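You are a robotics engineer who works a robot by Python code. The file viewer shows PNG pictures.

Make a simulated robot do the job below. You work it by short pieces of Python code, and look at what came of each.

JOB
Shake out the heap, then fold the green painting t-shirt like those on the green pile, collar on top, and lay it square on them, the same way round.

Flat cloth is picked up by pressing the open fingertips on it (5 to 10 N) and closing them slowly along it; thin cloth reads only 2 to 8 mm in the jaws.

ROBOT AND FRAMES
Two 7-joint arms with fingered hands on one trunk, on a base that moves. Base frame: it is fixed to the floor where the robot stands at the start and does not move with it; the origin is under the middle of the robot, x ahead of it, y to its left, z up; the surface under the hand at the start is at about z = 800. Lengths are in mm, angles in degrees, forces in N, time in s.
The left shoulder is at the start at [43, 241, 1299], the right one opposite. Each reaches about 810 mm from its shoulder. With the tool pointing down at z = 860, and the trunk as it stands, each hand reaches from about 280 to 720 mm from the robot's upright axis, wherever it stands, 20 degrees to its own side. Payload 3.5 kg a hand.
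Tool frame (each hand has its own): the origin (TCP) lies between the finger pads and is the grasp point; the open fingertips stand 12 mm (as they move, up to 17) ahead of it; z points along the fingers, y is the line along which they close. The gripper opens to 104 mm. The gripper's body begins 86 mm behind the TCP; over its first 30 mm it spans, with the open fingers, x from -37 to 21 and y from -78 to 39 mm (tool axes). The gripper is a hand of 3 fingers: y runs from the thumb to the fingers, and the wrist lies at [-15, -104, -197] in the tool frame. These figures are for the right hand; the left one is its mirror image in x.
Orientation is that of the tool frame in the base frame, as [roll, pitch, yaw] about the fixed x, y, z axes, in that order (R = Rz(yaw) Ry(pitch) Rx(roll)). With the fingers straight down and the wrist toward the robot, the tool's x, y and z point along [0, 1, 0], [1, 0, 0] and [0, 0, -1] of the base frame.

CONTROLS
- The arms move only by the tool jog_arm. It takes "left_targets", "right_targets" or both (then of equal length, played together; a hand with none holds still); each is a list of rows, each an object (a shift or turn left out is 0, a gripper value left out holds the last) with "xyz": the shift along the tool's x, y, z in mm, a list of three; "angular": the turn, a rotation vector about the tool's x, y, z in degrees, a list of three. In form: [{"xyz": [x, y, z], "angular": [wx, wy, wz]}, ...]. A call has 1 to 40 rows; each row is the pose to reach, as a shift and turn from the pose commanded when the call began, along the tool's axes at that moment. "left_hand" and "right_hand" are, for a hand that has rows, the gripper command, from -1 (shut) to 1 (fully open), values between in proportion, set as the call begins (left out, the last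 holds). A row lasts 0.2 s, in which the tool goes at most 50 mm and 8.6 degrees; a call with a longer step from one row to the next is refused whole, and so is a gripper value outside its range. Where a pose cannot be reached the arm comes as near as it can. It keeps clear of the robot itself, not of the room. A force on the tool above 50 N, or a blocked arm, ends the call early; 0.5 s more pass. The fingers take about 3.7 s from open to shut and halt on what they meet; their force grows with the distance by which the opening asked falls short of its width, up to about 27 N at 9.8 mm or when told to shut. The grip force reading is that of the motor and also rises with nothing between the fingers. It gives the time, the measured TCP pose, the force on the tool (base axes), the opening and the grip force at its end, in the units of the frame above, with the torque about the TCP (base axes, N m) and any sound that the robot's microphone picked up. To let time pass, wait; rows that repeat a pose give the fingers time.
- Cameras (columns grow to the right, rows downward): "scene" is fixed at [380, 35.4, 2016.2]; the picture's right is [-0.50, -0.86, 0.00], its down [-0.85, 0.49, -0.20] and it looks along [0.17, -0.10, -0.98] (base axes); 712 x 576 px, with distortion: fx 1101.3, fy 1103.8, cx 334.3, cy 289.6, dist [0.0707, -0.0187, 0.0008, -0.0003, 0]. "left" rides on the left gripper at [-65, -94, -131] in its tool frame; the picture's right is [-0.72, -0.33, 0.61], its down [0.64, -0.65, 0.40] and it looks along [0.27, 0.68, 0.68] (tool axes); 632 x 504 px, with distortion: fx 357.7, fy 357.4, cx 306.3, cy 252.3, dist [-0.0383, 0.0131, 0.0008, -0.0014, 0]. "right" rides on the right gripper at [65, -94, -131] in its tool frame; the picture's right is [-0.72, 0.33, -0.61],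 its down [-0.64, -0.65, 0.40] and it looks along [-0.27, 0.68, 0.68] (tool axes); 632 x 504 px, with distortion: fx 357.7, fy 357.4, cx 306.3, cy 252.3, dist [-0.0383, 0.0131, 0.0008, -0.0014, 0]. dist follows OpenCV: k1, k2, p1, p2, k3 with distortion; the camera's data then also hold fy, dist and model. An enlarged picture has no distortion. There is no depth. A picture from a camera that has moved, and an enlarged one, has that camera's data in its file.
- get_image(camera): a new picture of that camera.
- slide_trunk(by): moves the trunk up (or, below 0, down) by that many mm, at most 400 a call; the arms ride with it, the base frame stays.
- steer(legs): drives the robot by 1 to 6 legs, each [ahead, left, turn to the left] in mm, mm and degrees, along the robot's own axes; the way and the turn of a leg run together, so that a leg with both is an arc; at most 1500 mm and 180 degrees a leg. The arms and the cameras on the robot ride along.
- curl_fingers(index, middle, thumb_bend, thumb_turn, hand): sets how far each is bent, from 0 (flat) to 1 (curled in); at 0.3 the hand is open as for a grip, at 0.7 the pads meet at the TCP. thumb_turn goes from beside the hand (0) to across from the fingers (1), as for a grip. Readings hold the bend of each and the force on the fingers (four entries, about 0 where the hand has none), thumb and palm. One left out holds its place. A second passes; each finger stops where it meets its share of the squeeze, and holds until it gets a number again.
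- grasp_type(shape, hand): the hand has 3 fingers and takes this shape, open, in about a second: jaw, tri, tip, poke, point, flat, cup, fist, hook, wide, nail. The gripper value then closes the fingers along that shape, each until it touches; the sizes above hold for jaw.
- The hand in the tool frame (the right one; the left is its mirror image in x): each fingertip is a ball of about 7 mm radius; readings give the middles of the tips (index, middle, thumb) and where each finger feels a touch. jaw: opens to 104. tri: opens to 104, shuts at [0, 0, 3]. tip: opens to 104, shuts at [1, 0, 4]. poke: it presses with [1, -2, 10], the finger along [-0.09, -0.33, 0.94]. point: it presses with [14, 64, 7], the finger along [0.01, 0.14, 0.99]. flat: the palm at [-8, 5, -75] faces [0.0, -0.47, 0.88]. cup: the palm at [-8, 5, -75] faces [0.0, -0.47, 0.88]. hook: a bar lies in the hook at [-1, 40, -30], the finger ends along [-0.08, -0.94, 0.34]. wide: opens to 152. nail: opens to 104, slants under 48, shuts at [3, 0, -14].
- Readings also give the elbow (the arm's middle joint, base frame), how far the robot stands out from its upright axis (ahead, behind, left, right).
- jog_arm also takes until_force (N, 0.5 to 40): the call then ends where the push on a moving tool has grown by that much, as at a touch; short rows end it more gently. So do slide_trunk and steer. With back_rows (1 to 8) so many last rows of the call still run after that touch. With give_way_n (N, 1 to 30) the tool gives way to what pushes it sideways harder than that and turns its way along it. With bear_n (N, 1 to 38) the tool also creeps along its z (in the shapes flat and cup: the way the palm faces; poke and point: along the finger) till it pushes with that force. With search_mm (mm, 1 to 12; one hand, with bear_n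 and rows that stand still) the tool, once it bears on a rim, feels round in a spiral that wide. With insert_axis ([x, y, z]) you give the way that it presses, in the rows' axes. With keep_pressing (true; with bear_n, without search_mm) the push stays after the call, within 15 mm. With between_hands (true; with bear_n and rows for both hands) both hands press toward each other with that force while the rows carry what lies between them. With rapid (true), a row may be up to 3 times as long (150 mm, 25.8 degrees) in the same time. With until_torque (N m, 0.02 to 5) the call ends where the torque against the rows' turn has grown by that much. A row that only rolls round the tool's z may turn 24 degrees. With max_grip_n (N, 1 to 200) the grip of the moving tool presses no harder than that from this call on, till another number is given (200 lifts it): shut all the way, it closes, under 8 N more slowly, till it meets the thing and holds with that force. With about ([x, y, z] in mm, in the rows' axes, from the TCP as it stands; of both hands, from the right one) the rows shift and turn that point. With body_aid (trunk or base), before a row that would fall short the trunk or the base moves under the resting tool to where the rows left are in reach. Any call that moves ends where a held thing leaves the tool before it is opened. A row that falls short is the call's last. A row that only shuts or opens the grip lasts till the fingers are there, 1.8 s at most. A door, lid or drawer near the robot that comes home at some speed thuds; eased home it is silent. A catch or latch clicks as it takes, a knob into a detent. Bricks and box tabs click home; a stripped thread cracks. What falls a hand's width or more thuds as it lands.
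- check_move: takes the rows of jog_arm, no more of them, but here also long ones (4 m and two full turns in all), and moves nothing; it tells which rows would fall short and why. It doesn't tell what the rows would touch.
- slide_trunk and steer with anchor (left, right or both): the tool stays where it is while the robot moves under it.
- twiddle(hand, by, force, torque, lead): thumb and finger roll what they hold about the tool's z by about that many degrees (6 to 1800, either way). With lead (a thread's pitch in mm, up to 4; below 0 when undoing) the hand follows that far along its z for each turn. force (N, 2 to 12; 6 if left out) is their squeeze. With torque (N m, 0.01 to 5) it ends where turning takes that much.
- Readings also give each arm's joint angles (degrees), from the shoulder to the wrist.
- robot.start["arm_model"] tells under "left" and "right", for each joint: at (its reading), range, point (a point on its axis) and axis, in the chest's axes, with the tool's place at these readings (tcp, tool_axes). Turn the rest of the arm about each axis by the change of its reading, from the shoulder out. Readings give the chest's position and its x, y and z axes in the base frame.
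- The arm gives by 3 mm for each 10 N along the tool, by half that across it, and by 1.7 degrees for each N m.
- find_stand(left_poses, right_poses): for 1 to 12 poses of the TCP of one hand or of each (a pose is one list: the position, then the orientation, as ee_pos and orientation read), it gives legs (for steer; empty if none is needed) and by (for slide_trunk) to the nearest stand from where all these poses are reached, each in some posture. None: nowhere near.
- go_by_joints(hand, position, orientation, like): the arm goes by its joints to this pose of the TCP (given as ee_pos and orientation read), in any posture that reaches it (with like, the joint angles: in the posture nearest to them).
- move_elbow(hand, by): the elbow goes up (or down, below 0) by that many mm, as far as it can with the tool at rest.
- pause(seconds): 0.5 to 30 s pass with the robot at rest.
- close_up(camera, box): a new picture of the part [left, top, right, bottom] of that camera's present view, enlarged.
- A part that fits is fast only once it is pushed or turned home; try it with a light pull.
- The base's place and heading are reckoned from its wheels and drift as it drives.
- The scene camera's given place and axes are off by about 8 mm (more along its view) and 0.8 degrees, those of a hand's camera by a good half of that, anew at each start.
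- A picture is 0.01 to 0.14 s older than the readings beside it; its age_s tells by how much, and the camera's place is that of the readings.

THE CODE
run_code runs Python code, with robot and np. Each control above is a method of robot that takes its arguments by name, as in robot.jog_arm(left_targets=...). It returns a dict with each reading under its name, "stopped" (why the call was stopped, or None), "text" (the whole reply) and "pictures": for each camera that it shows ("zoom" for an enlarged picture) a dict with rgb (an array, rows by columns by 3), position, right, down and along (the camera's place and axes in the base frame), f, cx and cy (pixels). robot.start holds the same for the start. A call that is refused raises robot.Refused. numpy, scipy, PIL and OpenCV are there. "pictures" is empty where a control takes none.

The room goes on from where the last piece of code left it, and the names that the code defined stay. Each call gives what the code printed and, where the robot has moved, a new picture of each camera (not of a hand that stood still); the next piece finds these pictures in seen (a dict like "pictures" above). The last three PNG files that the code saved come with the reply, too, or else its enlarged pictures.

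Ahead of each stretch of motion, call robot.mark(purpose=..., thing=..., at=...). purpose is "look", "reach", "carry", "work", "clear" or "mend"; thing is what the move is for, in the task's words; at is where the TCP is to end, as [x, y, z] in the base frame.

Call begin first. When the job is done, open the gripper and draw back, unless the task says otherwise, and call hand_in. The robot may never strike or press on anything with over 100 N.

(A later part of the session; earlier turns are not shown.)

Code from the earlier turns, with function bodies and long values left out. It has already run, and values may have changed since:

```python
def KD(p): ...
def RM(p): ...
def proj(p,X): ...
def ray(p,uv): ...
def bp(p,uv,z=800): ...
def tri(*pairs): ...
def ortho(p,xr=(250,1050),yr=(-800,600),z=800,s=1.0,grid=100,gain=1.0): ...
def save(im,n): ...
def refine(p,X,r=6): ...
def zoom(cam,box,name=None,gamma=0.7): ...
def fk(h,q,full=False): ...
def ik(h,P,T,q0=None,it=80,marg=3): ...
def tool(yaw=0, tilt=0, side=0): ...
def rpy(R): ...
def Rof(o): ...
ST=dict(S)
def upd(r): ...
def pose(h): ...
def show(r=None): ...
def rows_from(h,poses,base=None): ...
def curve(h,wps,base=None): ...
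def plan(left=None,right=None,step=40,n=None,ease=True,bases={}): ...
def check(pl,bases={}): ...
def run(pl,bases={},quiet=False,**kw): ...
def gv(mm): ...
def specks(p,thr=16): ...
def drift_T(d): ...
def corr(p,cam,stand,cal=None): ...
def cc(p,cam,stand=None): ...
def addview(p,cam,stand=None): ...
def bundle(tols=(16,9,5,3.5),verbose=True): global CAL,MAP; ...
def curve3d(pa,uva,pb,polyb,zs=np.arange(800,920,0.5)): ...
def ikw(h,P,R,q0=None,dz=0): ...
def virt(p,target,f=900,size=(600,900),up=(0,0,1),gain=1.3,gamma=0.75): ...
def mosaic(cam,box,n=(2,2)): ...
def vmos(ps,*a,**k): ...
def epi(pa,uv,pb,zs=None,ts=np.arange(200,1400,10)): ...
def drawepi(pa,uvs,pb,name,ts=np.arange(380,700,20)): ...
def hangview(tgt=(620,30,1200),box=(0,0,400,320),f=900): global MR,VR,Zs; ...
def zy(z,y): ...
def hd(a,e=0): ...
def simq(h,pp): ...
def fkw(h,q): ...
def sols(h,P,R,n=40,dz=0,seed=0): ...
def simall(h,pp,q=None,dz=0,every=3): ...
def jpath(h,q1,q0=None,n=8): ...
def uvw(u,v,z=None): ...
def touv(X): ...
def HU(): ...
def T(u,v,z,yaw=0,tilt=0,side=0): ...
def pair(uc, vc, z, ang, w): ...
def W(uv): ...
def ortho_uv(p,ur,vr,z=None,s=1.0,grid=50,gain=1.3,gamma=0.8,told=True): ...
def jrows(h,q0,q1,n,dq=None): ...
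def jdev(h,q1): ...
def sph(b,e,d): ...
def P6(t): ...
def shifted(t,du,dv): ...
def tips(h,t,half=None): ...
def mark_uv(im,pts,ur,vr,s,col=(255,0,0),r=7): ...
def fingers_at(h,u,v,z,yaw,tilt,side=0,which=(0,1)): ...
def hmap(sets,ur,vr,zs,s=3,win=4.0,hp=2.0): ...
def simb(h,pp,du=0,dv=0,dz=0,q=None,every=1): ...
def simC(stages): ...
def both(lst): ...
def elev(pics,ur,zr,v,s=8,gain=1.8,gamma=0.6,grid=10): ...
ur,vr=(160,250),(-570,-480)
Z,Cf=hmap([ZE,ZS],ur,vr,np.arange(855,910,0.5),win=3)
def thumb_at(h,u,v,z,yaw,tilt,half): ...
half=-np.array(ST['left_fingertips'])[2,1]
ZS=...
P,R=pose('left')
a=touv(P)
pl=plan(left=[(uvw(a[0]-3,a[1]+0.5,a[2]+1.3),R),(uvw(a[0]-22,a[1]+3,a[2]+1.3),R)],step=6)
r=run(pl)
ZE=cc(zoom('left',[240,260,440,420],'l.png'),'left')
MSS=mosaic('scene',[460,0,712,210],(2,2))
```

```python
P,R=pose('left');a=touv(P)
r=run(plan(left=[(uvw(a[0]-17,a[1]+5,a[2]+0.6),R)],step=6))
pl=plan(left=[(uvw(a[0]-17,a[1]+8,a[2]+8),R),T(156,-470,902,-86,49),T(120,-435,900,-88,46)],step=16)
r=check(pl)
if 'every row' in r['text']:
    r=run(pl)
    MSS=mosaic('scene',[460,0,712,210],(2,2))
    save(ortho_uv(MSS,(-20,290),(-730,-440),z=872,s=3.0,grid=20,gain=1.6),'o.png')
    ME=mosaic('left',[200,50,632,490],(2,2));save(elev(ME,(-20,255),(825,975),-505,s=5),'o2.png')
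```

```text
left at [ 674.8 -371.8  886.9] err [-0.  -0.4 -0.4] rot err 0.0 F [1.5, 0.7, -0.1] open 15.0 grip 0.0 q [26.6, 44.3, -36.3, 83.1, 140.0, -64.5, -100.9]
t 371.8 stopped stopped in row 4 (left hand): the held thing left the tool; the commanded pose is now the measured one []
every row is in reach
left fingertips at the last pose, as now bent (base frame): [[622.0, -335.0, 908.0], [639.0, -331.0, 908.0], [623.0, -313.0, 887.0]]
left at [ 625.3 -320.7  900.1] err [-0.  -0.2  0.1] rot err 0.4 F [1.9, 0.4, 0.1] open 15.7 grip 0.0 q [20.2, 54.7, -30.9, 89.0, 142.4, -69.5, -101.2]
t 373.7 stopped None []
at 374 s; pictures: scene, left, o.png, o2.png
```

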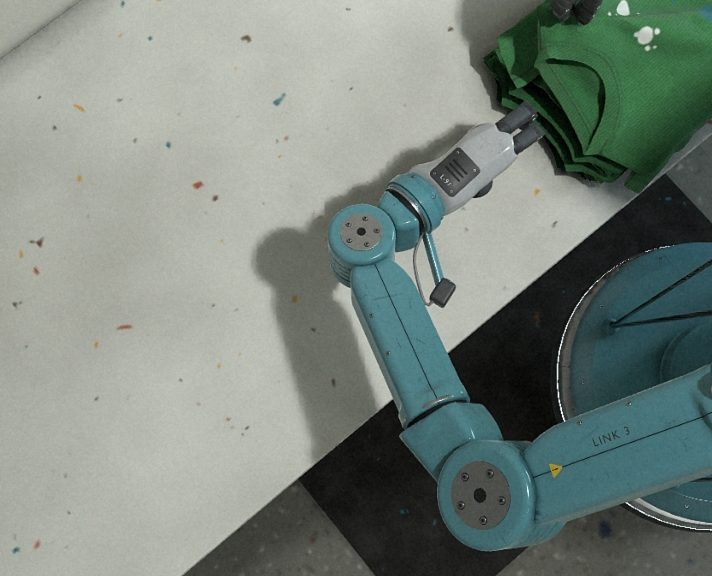

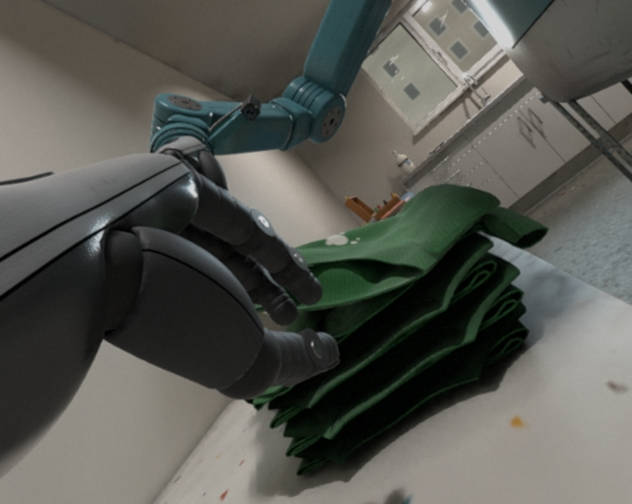

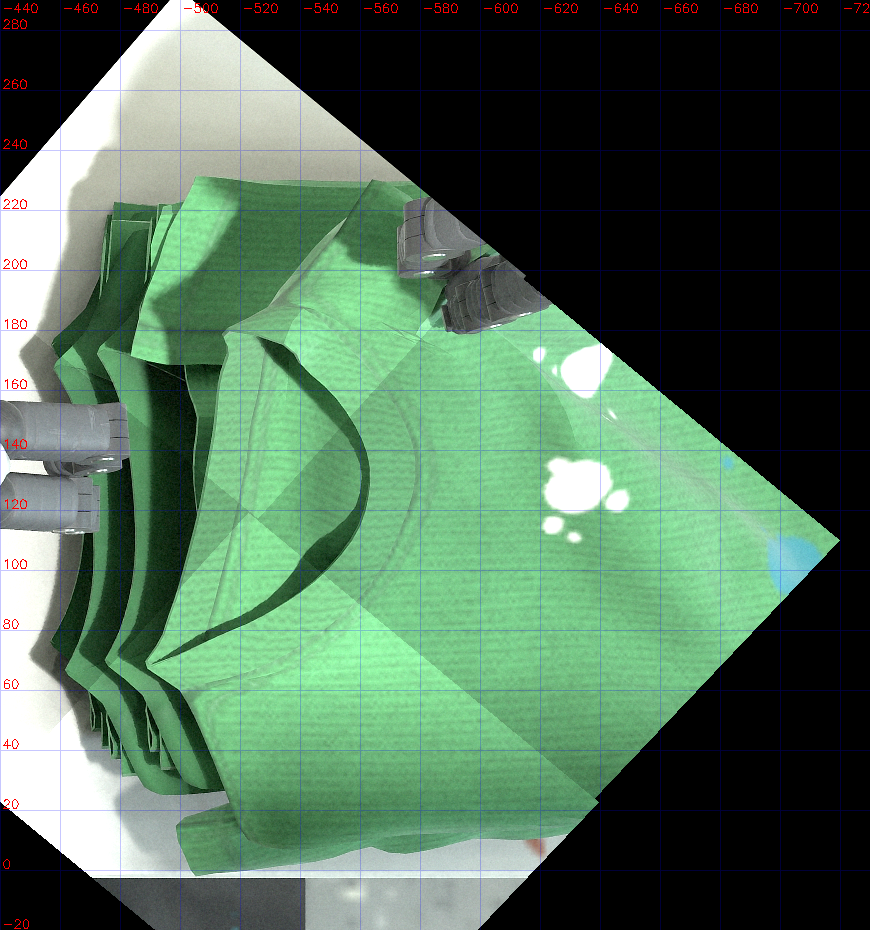

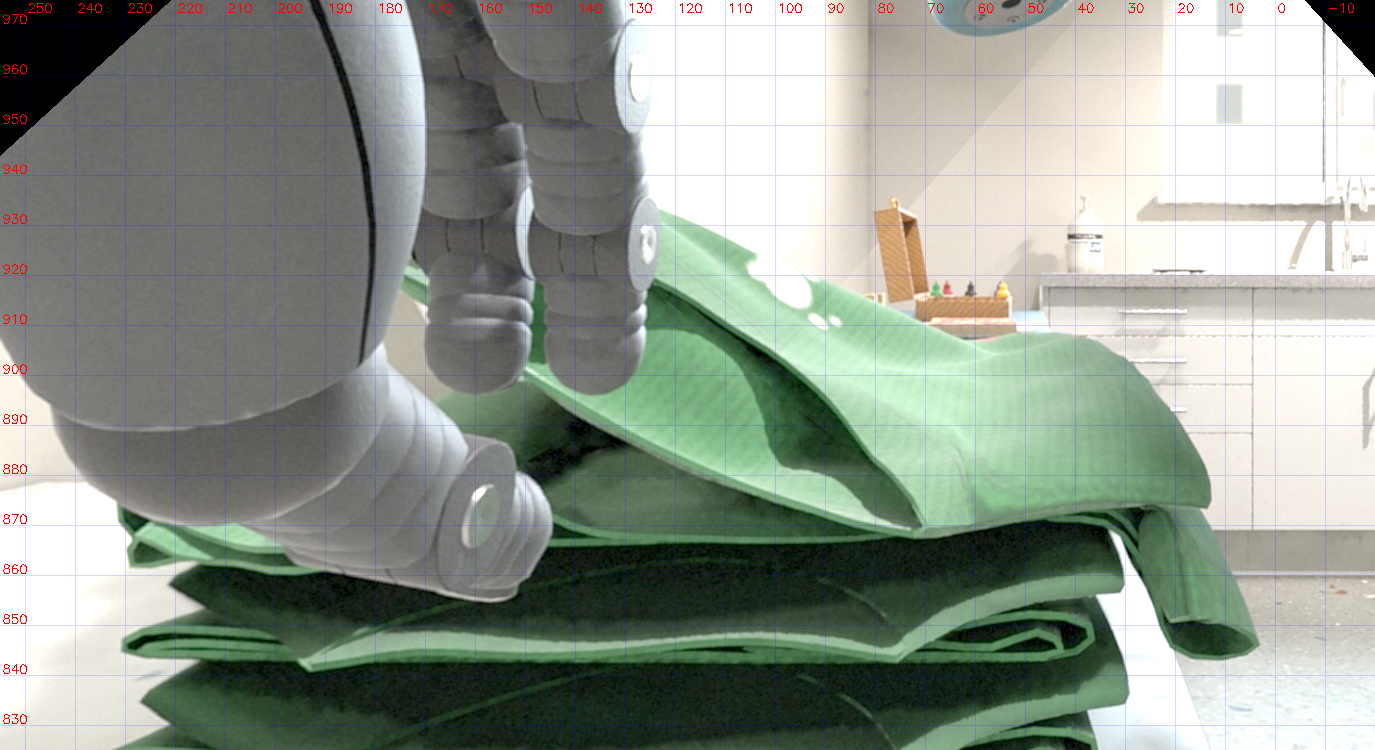

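```python
robot.mark(purpose='mend',thing='far side of the top half of the t-shirt, laid back',at=list(uvw(201,-545,895)))
pl=plan(right=[T(192,-549,955,92,8),T(201,-546,925,92,5),T(201,-545,896,92,4)],step=12)
r=check(pl)
if 'every row' in r['text']:
    r=run(pl)
    r=upd(robot.jog_arm(right_targets=[{}]*6,right_hand=gv(30)))
    pl=plan(right=[T(200,-546,925,92,4),T(170,-555,950,93,4),T(100,-570,950,96,4)],step=28)
    r=check(pl)
    if 'every row' in r['text']:
        r=run(pl)
        MSS=mosaic('scene',[460,0,712,210],(2,2))
        save(ortho_uv(MSS,(-20,290),(-730,-440),z=872,s=3.0,grid=20,gain=1.6),'o.png')
        ME=mosaic('left',[200,50,632,490],(2,2));save(elev(ME,(-20,255),(825,935),-505,s=5),'o2.png')
```

```text
every row is in reach
right fingertips at the last pose, as now bent (base frame): [[720.0, -414.0, 893.0], [735.0, -403.0, 892.0], [729.0, -413.0, 892.0]]
right at [ 726.4 -412.1  896. ] err [-0.3 -0.1  0. ] rot err 0.1 F [0.6, -0.5, 0.2] open 0.0 grip 27.2 q [73.1, 8.2, -79.2, 74.0, 88.2, -55.1, -36.3]
t 375.6 stopped None []
every row is in reach
right fingertips at the last pose, as now bent (base frame): [[621.0, -437.0, 948.0], [637.0, -432.0, 948.0], [640.0, -478.0, 945.0]]
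right at [ 633.1 -457.3  949.7] err [ 0.3 -0.5 -0.3] rot err 0.3 F [0.0, 0.1, -0.3] open 29.7 grip 0.0 q [76.2, 19.7, -80.9, 105.7, 82.2, -57.0, -15.5]
t 379.7 stopped None []
at 380 s; pictures: scene, right, o.png, o2.png
```

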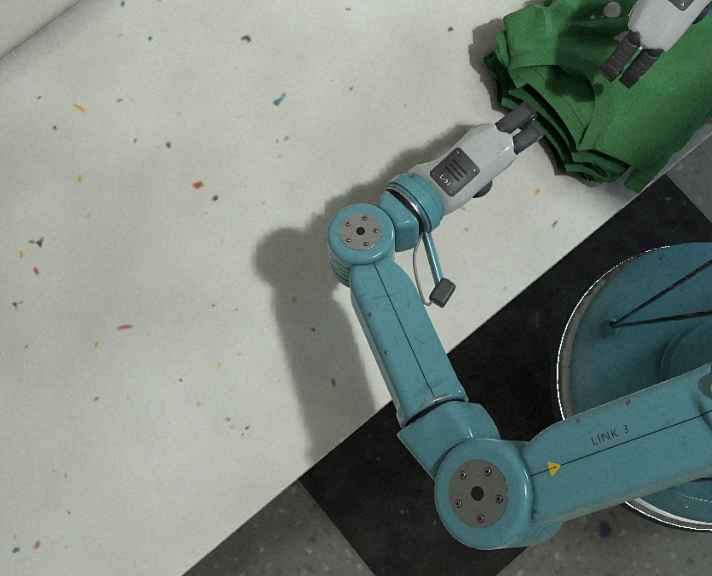

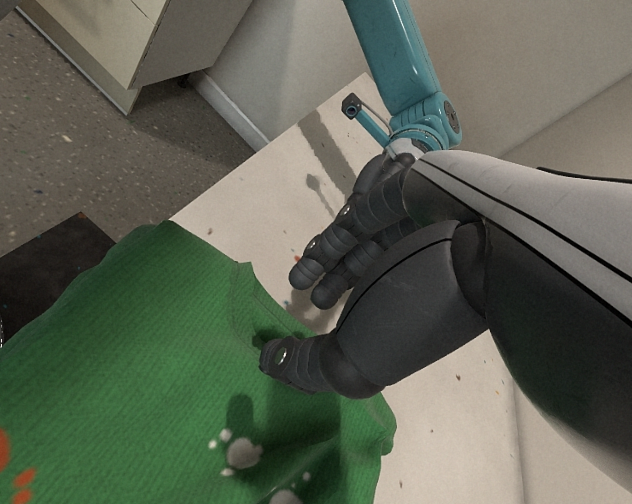

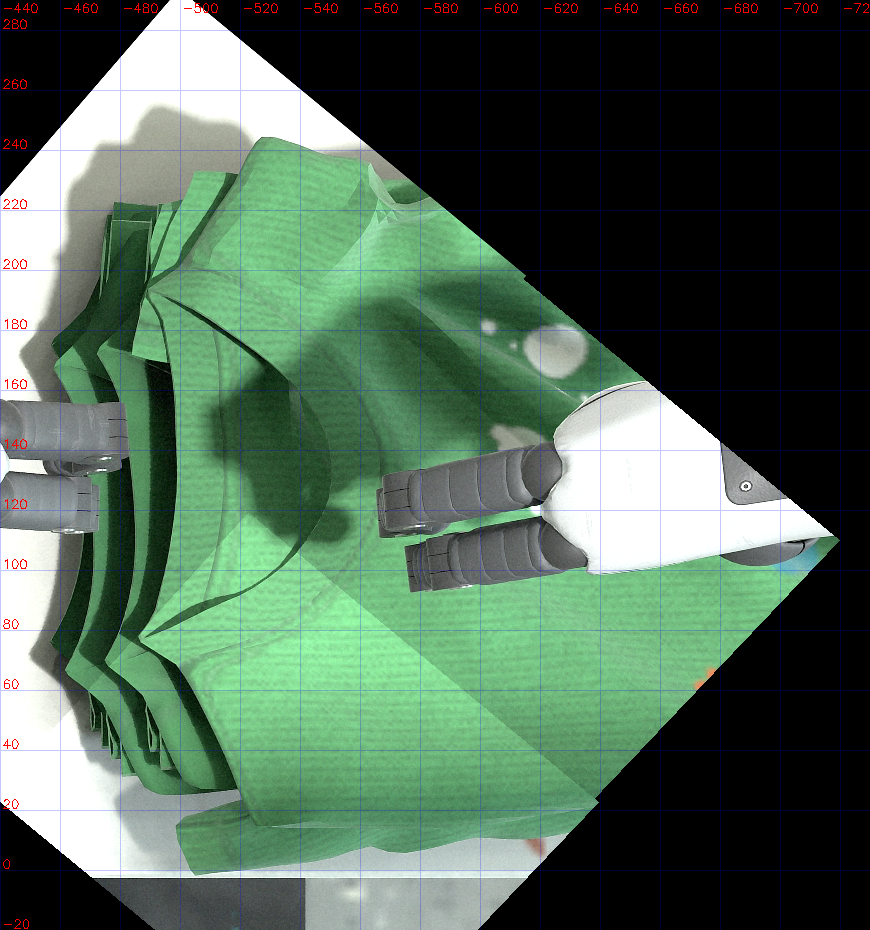

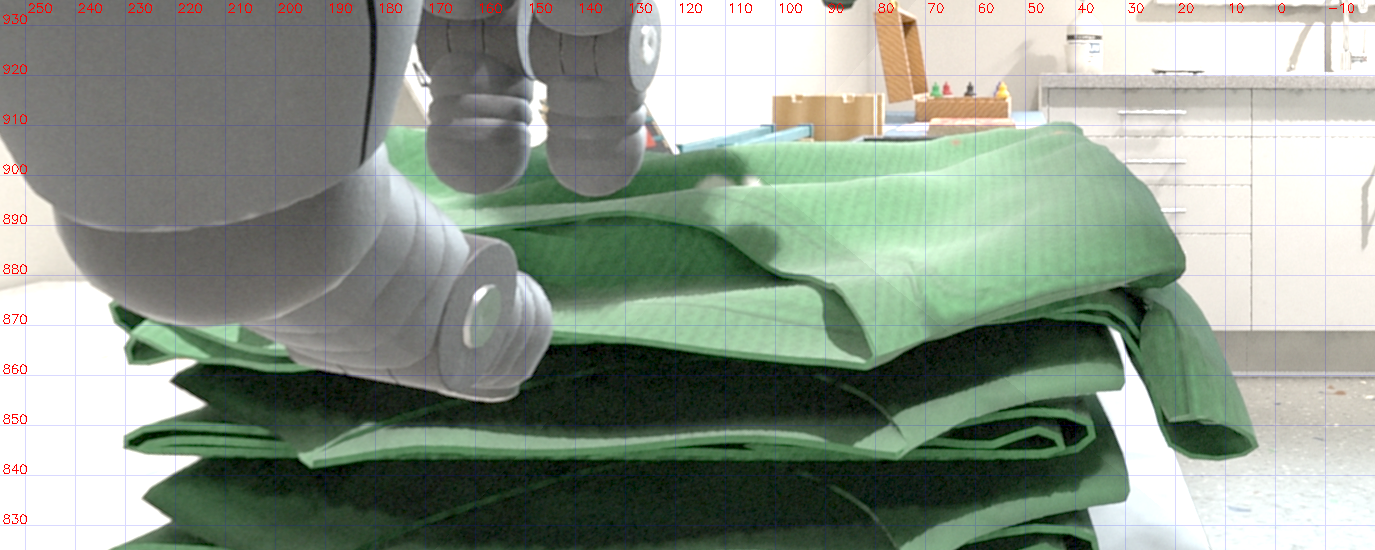

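```python
MR=mosaic('right',[0,200,320,504],(2,2));MSS=mosaic('scene',[580,60,712,200],(2,2))
ur,vr=(0,110),(-640,-490)
Z,Cf=hmap([MR,MSS],ur,vr,np.arange(850,920,0.5))
print('     ',*['%4d'%v for v in range(-505,-635,-10)])
for u in range(90,5,-8):
    print('%4d '%u,*[('%4.0f'%Z[int((ur[1]-u)*3),int((vr[1]-v)*3)] if Cf[int((ur[1]-u)*3),int((vr[1]-v)*3)]>0.35 else '   .') for v in range(-505,-635,-10)])
simb('left',[T(60,-440,890,-90,48),T(8,-470,856,-90,50),T(7,-526,852,-90,50),T(10,-520,892,-90,50),T(100,-505,892,-90,50)])
simb('right',[T(44,-556,920,95,4),T(44,-556,885,95,4),T(70,-558,962,95,10)])
r=check(plan(left=[T(60,-440,890,-90,48),T(8,-470,856,-90,50),T(7,-526,852,-90,50)],right=[T(44,-556,920,95,4),T(44,-556,885,95,4),T(70,-558,962,95,10)]))
```

```text
-505 -515 -525 -535 -545 -555 -565 -575 -585 -595 -605 -615 -625
  90     .    .    .    .  878    .    .    .  897  874    .    .    .
  82     .    .    .    .    .  890  888  893  897  898  872    .    .
  74   878  880    .    .    .    .  892  894  898  899  899  856    .
  66     .    .  862  866    .    .    .  896  902  902  902  903    .
  58     .    .  870  874  874    .    .    .    .    .    .    .    .
  50     .    .  873  878  876  904    .    .    .    .    .    .  875
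  42     .  877  878  882  882  884  908  910    .  882  884    .    .
  34     .    .  878  882  884  884    .    .    .  886  890  915    .
  26     .    .  880  864  884  886    .  866    .  889  890  891    .
  18     .    .    .    .    .    .    .  887    .    .  888  890    .
  10     .    .    .    .    .    .    .    .    .    .    .    .    .
   0 [60, -440, 890] [9, 60, -30, 97, 147, -67, -109] 0.1 elb [-171, -146, 1051] wr [75, -223, 943]
   1 [8, -470, 856] [0, 58, -31, 101, 147, -63, -117] 0.2 elb [-200, -152, 1038] wr [23, -252, 902]
   2 [7, -526, 852] [3, 52, -36, 105, 141, -55, -113] 0.1 elb [-192, -171, 1015] wr [22, -307, 898]
   3 [10, -520, 892] [3, 57, -34, 112, 143, -52, -108] 0.0 elb [-191, -154, 1036] wr [25, -301, 938]
   4 [100, -505, 892] [20, 49, -37, 94, 141, -63, -102] 0.1 elb [-132, -182, 1015] wr [115, -286, 938]
   0 [44, -556, 920] [73, 19, -86, 114, 68, -54, -2] 0.3 elb [59, -951, 1093] wr [69, -672, 1108]
   1 [44, -556, 885] [69, 19, -89, 111, 65, -51, -4] 0.1 elb [51, -951, 1076] wr [69, -672, 1073]
   2 [70, -558, 962] [75, 22, -82, 114, 77, -51, -8] 0.3 elb [61, -969, 1109] wr [96, -693, 1137]
every row is in reach
left fingertips at the last pose, as now bent (base frame): [[529.0, -446.0, 861.0], [545.0, -442.0, 861.0], [530.0, -424.0, 838.0]]
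right fingertips at the last pose, as now bent (base frame): [[589.0, -431.0, 962.0], [605.0, -426.0, 962.0], [608.0, -472.0, 955.0]]
at 380 s; pictures: scene, 770_zoom.png, 771_zoom.png, 772_zoom.png
```

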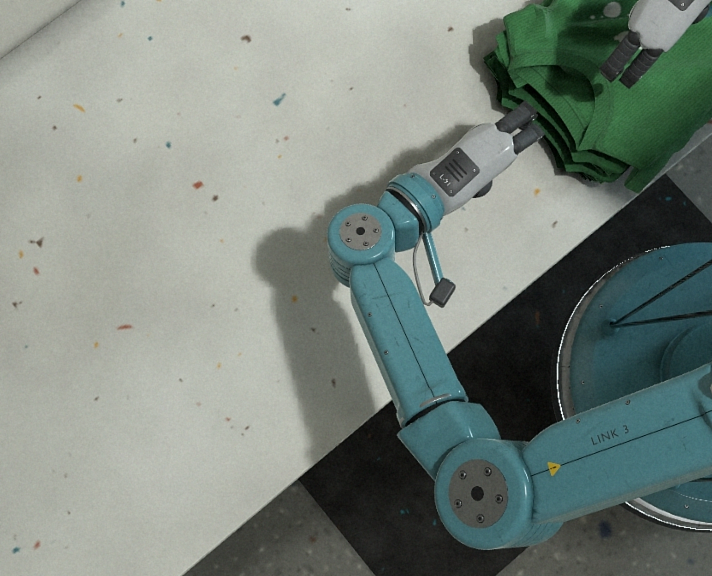

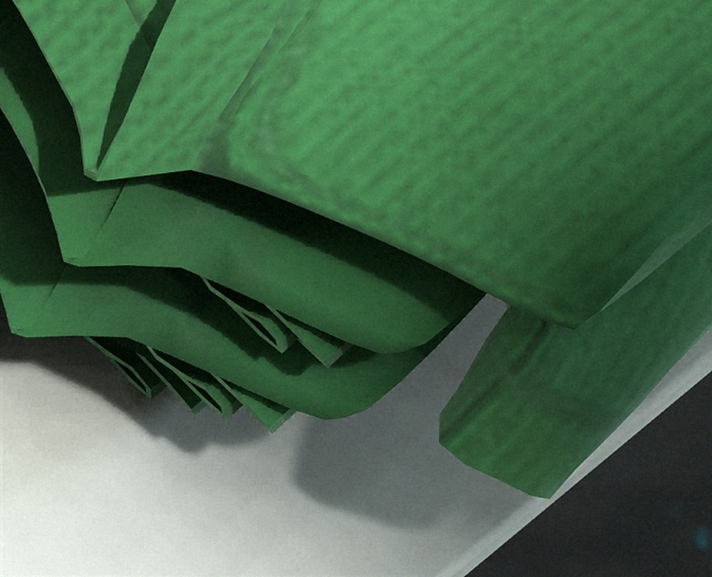

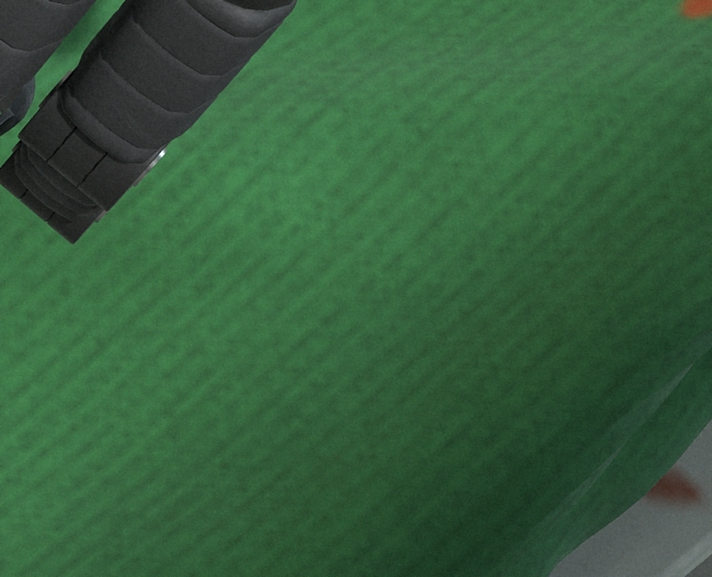

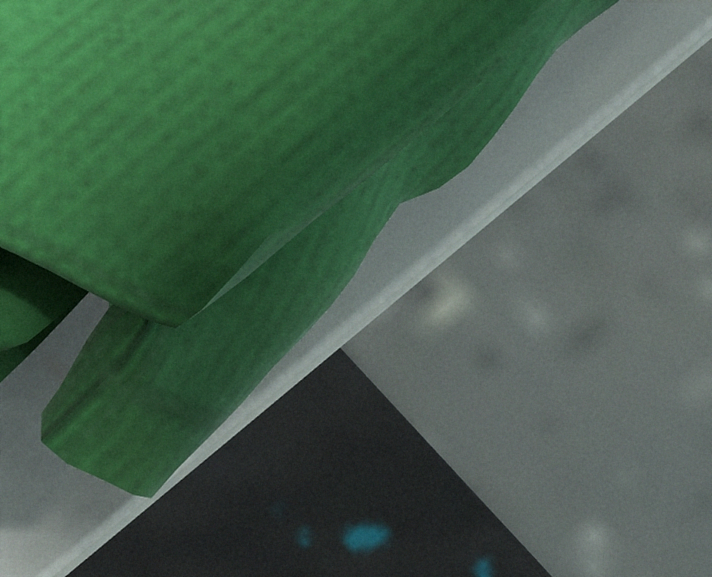

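```python
robot.mark(purpose='mend',thing='near side of the top half of the t-shirt, lifted to reach the flap',at=list(uvw(70,-570,962)))
pl=plan(left=[T(60,-440,892,-90,48),T(10,-455,862,-90,50)],right=[T(52,-566,925,94,-3),T(46,-566,891,94,-5)],step=26)
r=check(pl)
if 'every row' in r['text']:
    r=run(pl,left_hand=gv(46))
    print(touv(tips('right',pose('right'))).round(1))
    ME=mosaic('left',[250,130,560,440],(2,2));save(elev(ME,(-20,130),(825,935),-520,s=7),'o2.png')
```

```text
every row is in reach
left fingertips at the last pose, as now bent (base frame): [[518.0, -375.0, 871.0], [534.0, -372.0, 871.0], [519.0, -354.0, 848.0]]
right fingertips at the last pose, as now bent (base frame): [[568.0, -444.0, 885.0], [584.0, -439.0, 885.0], [586.0, -485.0, 890.0]]
left at [ 521.  -361.5  862.3] err [-0.6  0.7  0.3] rot err 0.4 F [1.2, 0.4, -0.3] open 44.8 grip 0.0 q [-3.4, 57.8, -25.0, 100.9, 145.5, -65.7, -114.7]
right at [ 579.7 -463.4  890.9] err [ 0.6  0.3 -0.1] rot err 0.3 F [0.2, -0.2, 0.4] open 29.7 grip 0.0 q [74.2, 14.7, -90.6, 110.8, 66.2, -59.7, 1.6]
t 381.4 stopped None []
[[  39.7 -545.   885.2]
 [  56.3 -543.2  885.4]
 [  48.1 -588.9  890. ]]
at 381 s; pictures: scene, right, left, o2.png
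```

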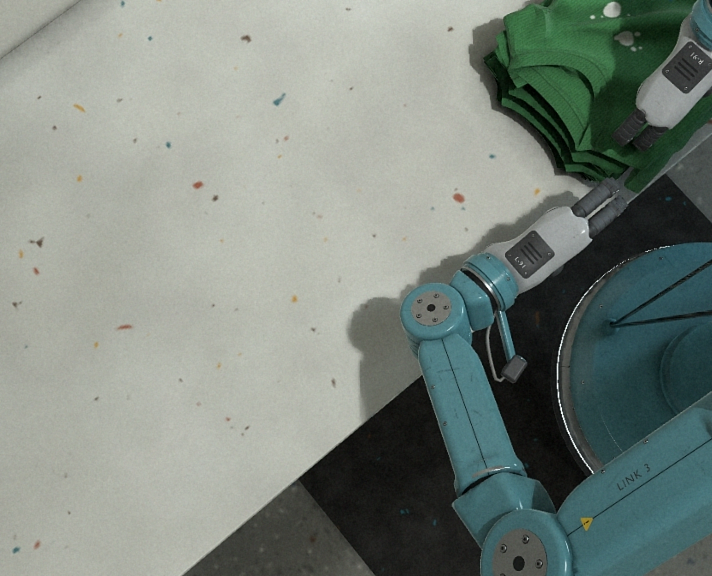

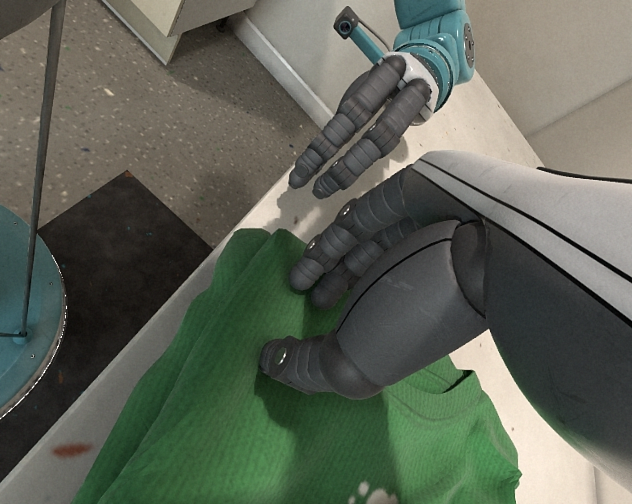

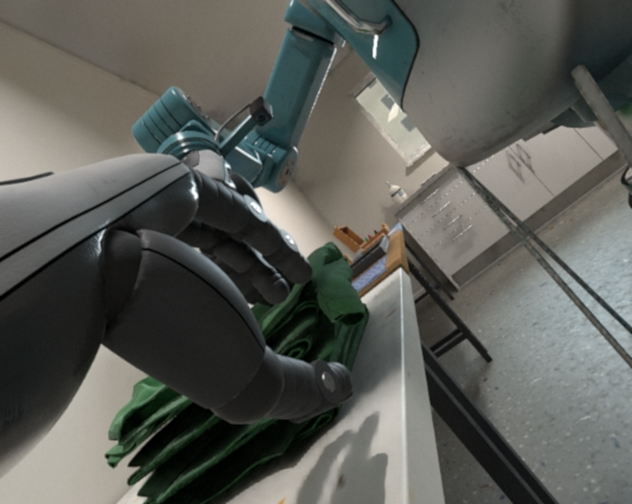

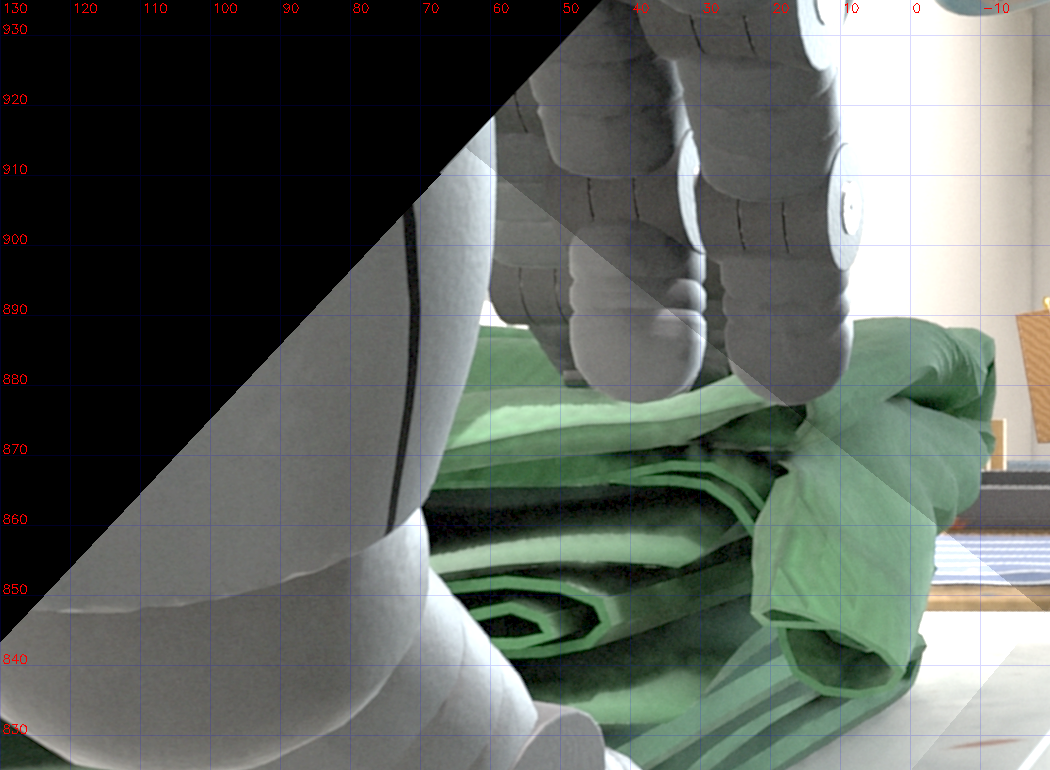

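```python
r=run(plan(right=[T(46,-567,889,94,-5)],n=1))
r=upd(robot.jog_arm(right_targets=[{}]*8,right_hand=-1))
pl=plan(right=[T(49,-567,912,94,-2),T(60,-568,940,94,3),T(71,-570,962,94,7)],step=14)
r=check(pl)
if 'every row' in r['text']:
    r=run(pl)
    MSS=mosaic('scene',[460,0,712,210],(2,2))
    save(ortho_uv(MSS,(-20,290),(-730,-440),z=872,s=3.0,grid=20,gain=1.6),'o.png')
    ME=mosaic('left',[250,130,560,440],(2,2));save(elev(ME,(-20,130),(825,975),-512,s=6),'o2.png')
    ZE=cc(zoom('left',[300,270,400,350],'l.png'),'left')
```

```text
right at [ 579.3 -464.3  889.1] err [-0.   0.4  0.1] rot err 0.2 F [0.3, -0.5, 0.5] open 29.7 grip 0.0 q [74.1, 14.6, -90.7, 110.5, 66.5, -59.9, 1.5]
t 381.9 stopped None []
every row is in reach
right fingertips at the last pose, as now bent (base frame): [[598.0, -460.0, 959.0], [616.0, -461.0, 959.0], [605.0, -462.0, 960.0]]
right at [ 604.6 -462.3  962.5] err [0.2 0.3 0.5] rot err 0.3 F [-0.3, -0.7, -0.3] open 0.0 grip 3.2 q [75.6, 22.7, -81.1, 114.7, 76.8, -54.2, -6.5]
t 387.6 stopped None []
at 388 s; pictures: scene, right, o.png, o2.png, l.png
```

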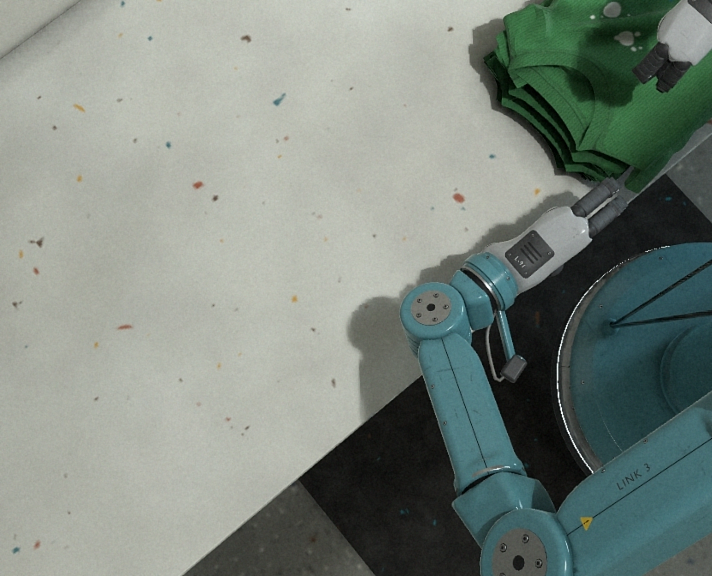

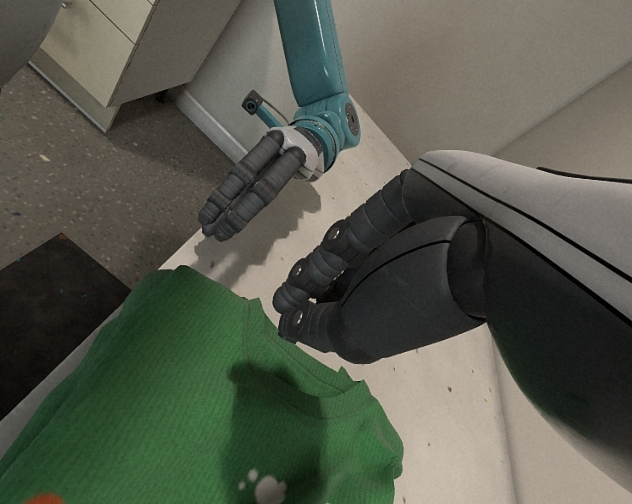

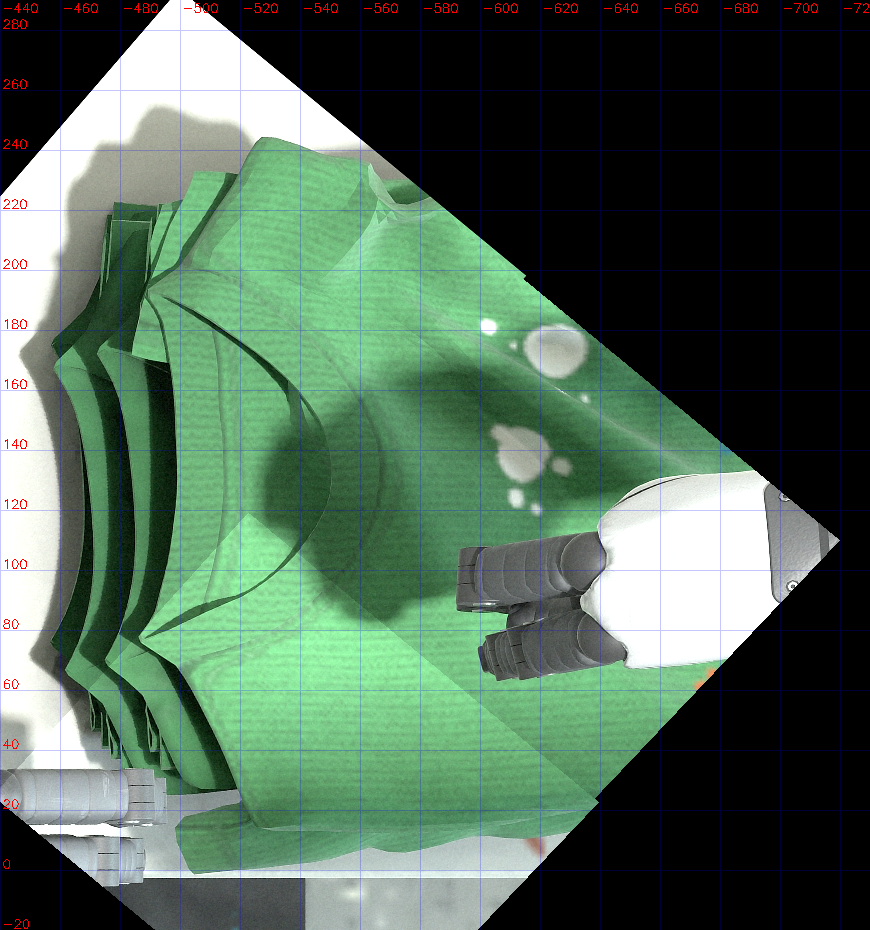

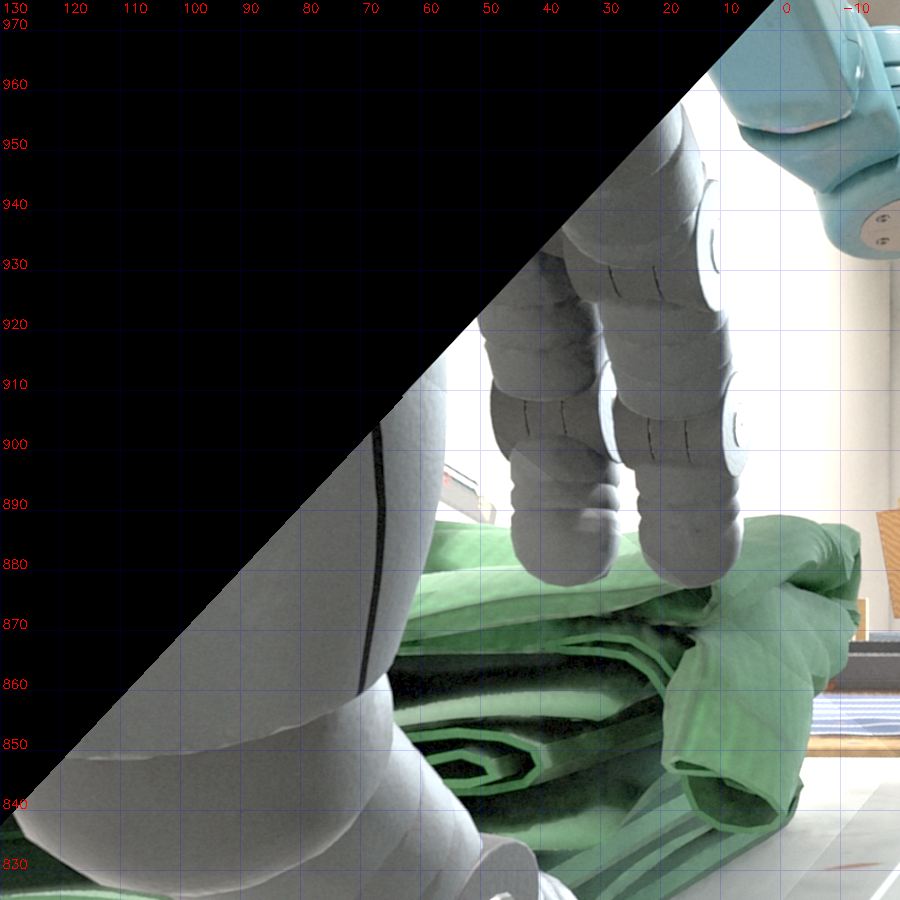

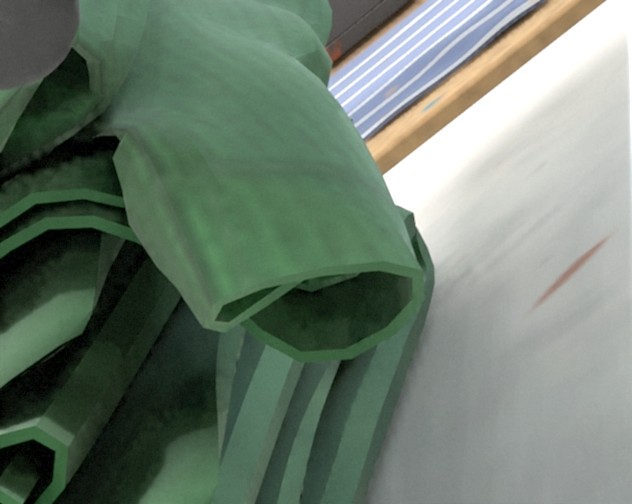

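```python
pl=plan(right=[T(50,-584,930,94,0),T(47,-586,888,94,-3)],step=22)
r=check(pl)
if 'every row' in r['text']:
    pl['right']=pl['right'][:2]+[pl['right'][1]]+pl['right'][2:]
    r=run(pl,right_hand=gv(32))
    print(touv(tips('right',pose('right'))).round(1))
    ZR=cc(zoom('right',[180,220,420,420],'r.png'),'right')
    r=upd(robot.jog_arm(right_targets=[{}]*9,right_hand=-1));print(ST['right_finger_force'],ST['right_ft_force'])
    if ST['right_finger_force']>15:
        pl=plan(right=[T(50,-586,912,94,0),T(60,-587,940,94,6),T(71,-590,964,94,12)],step=14)
        r=check(pl)
        if 'every row' in r['text']:
            r=run(pl)
            MSS=mosaic('scene',[460,0,712,210],(2,2))
            save(ortho_uv(MSS,(-20,290),(-730,-440),z=872,s=3.0,grid=20,gain=1.6),'o.png')
            ME=mosaic('left',[250,130,560,440],(2,2));save(elev(ME,(-20,130),(825,975),-512,s=6),'o2.png')
```

```text
every row is in reach
right fingertips at the last pose, as now bent (base frame): [[576.0, -482.0, 884.0], [595.0, -478.0, 884.0], [586.0, -487.0, 886.0]]
right at [ 584.4 -483.6  887.4] err [ 0.3 -0.5 -0.6] rot err 0.2 F [0.7, -0.4, 0.1] open 33.2 grip 0.2 q [72.7, 19.8, -90.2, 113.7, 66.6, -57.6, -1.0]
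t 389.5 stopped None []
[[  39.7 -564.3  882.1]
 [  57.4 -563.   881.9]
 [  49.4 -611.8  885.9]]
27.3 [0.2, -0.8, 0.3]
every row is in reach
right fingertips at the last pose, as now bent (base frame): [[603.0, -486.0, 961.0], [618.0, -481.0, 960.0], [610.0, -482.0, 962.0]]
right at [ 608.1 -482.7  963.8] err [-0.3 -0.5 -0.2] rot err 0.2 F [-0.3, 0.0, -0.6] open 0.0 grip 3.2 q [73.0, 29.4, -80.1, 118.2, 79.3, -49.2, -11.6]
t 395.6 stopped None []
at 396 s; pictures: scene, right, r.png, o.png, o2.png
```

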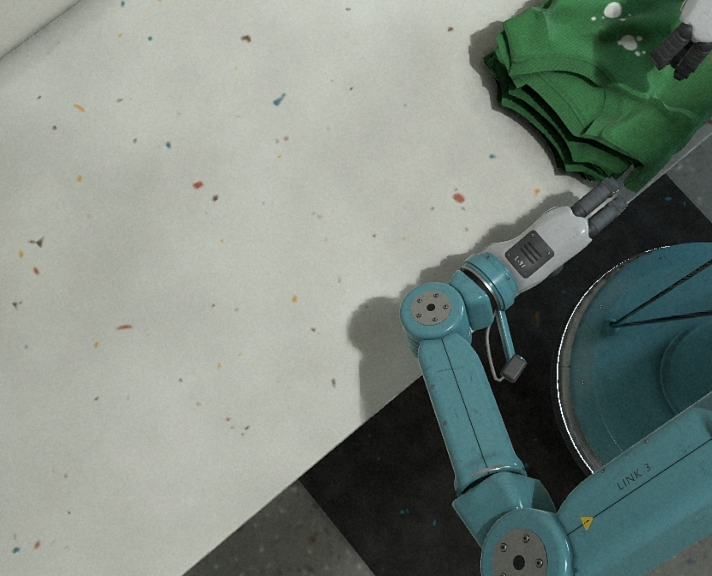

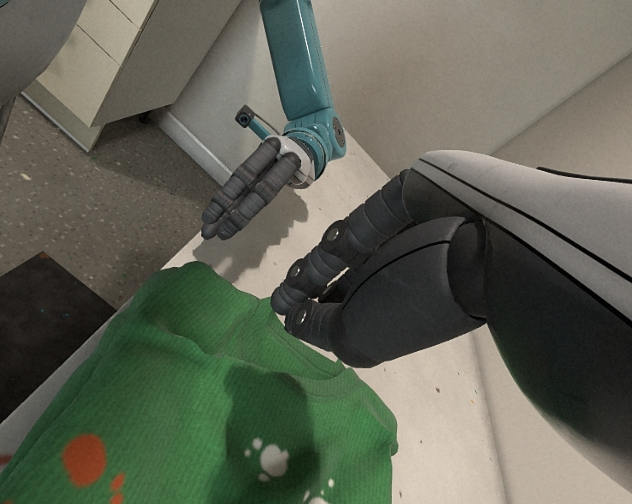

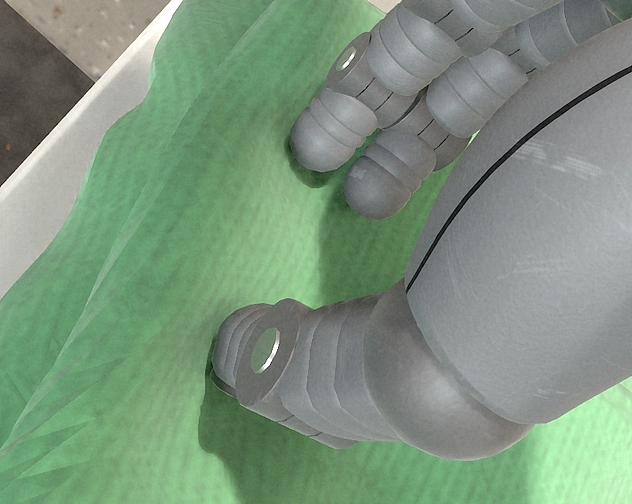

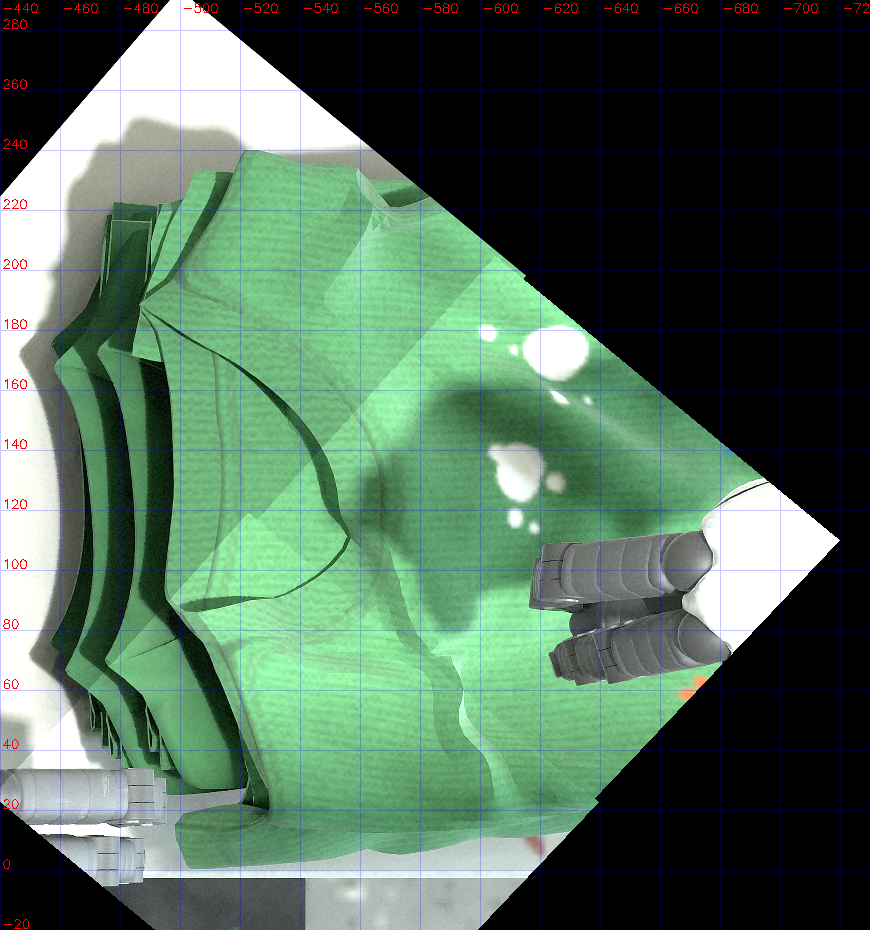

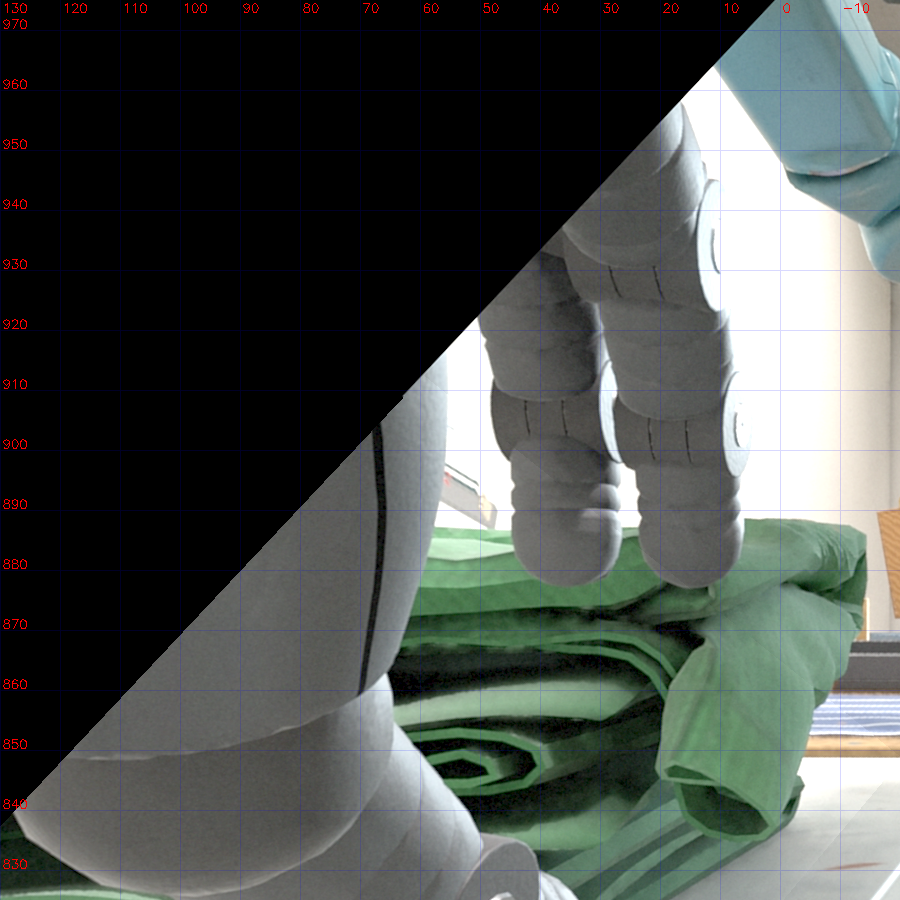

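```python
MR=mosaic('right',[20,240,340,504],(2,2));MSS=mosaic('scene',[570,50,712,200],(2,2))
ur,vr=(0,130),(-650,-490)
Z,Cf=hmap([MR,MSS],ur,vr,np.arange(865,925,0.5),win=3)
print('     ',*['%4d'%v for v in range(-515,-645,-8)])
for u in range(106,5,-8):
    print('%4d '%u,*[('%4.0f'%Z[int((ur[1]-u)*3),int((vr[1]-v)*3)] if Cf[int((ur[1]-u)*3),int((vr[1]-v)*3)]>0.35 else '   .') for v in range(-515,-645,-8)])
ims=[np.hstack([ortho_uv(MR,ur,vr,z=z,s=3.5,grid=10,gain=1.7),ortho_uv(MSS,ur,vr,z=z,s=3.5,grid=10,gain=1.7)]) for z in (895,908)]
save(np.vstack(ims),'o.png')
```

```text
-515 -523 -531 -539 -547 -555 -563 -571 -579 -587 -595 -603 -611 -619 -627 -635 -643
 106   870  866  875    .  900  908  890    .  892  891  878  878    .    .    .    .    .
  98     .    .  874    .    .    .  889    .    .  890  888  888    .    .    .    .    .
  90   883    .  874    .    .    .    .    .  892    .  886  887    .    .    .    .    .
  82     .    .    .    .    .    .    .  888  890    .  901  887  872    .    .    .    .
  74   885  887    .    .  883  882    .  868  891  890  888  886    .    .    .    .    .
  66     .    .    .    .    .    .    .    .    .  882    .  887  874  866    .    .    .
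  58     .    .  877  867  872  873  877  880    .    .  890  886  886  866    .    .    .
  50     .    .  878  876  873  878  881    .  892  892  874  873    .  890  880  880  880
  42     .    .  881  880  880  878  880  897    .    .    .  873    .    .  878  876  876
  34     .    .  883  898  881  881  900    .    .  874  894  872  872    .    .  868    .
  26     .  884    .  883  884  901  902    .    .    .  894  890  892  872    .    .    .
  18     .    .    .  883    .    .  880  882  884  884  894    .  890    .    .    .    .
  10     .    .    .    .    .    .  867  866  879  886    .    .    .    .    .    .    .
at 396 s; pictures: o.png
```

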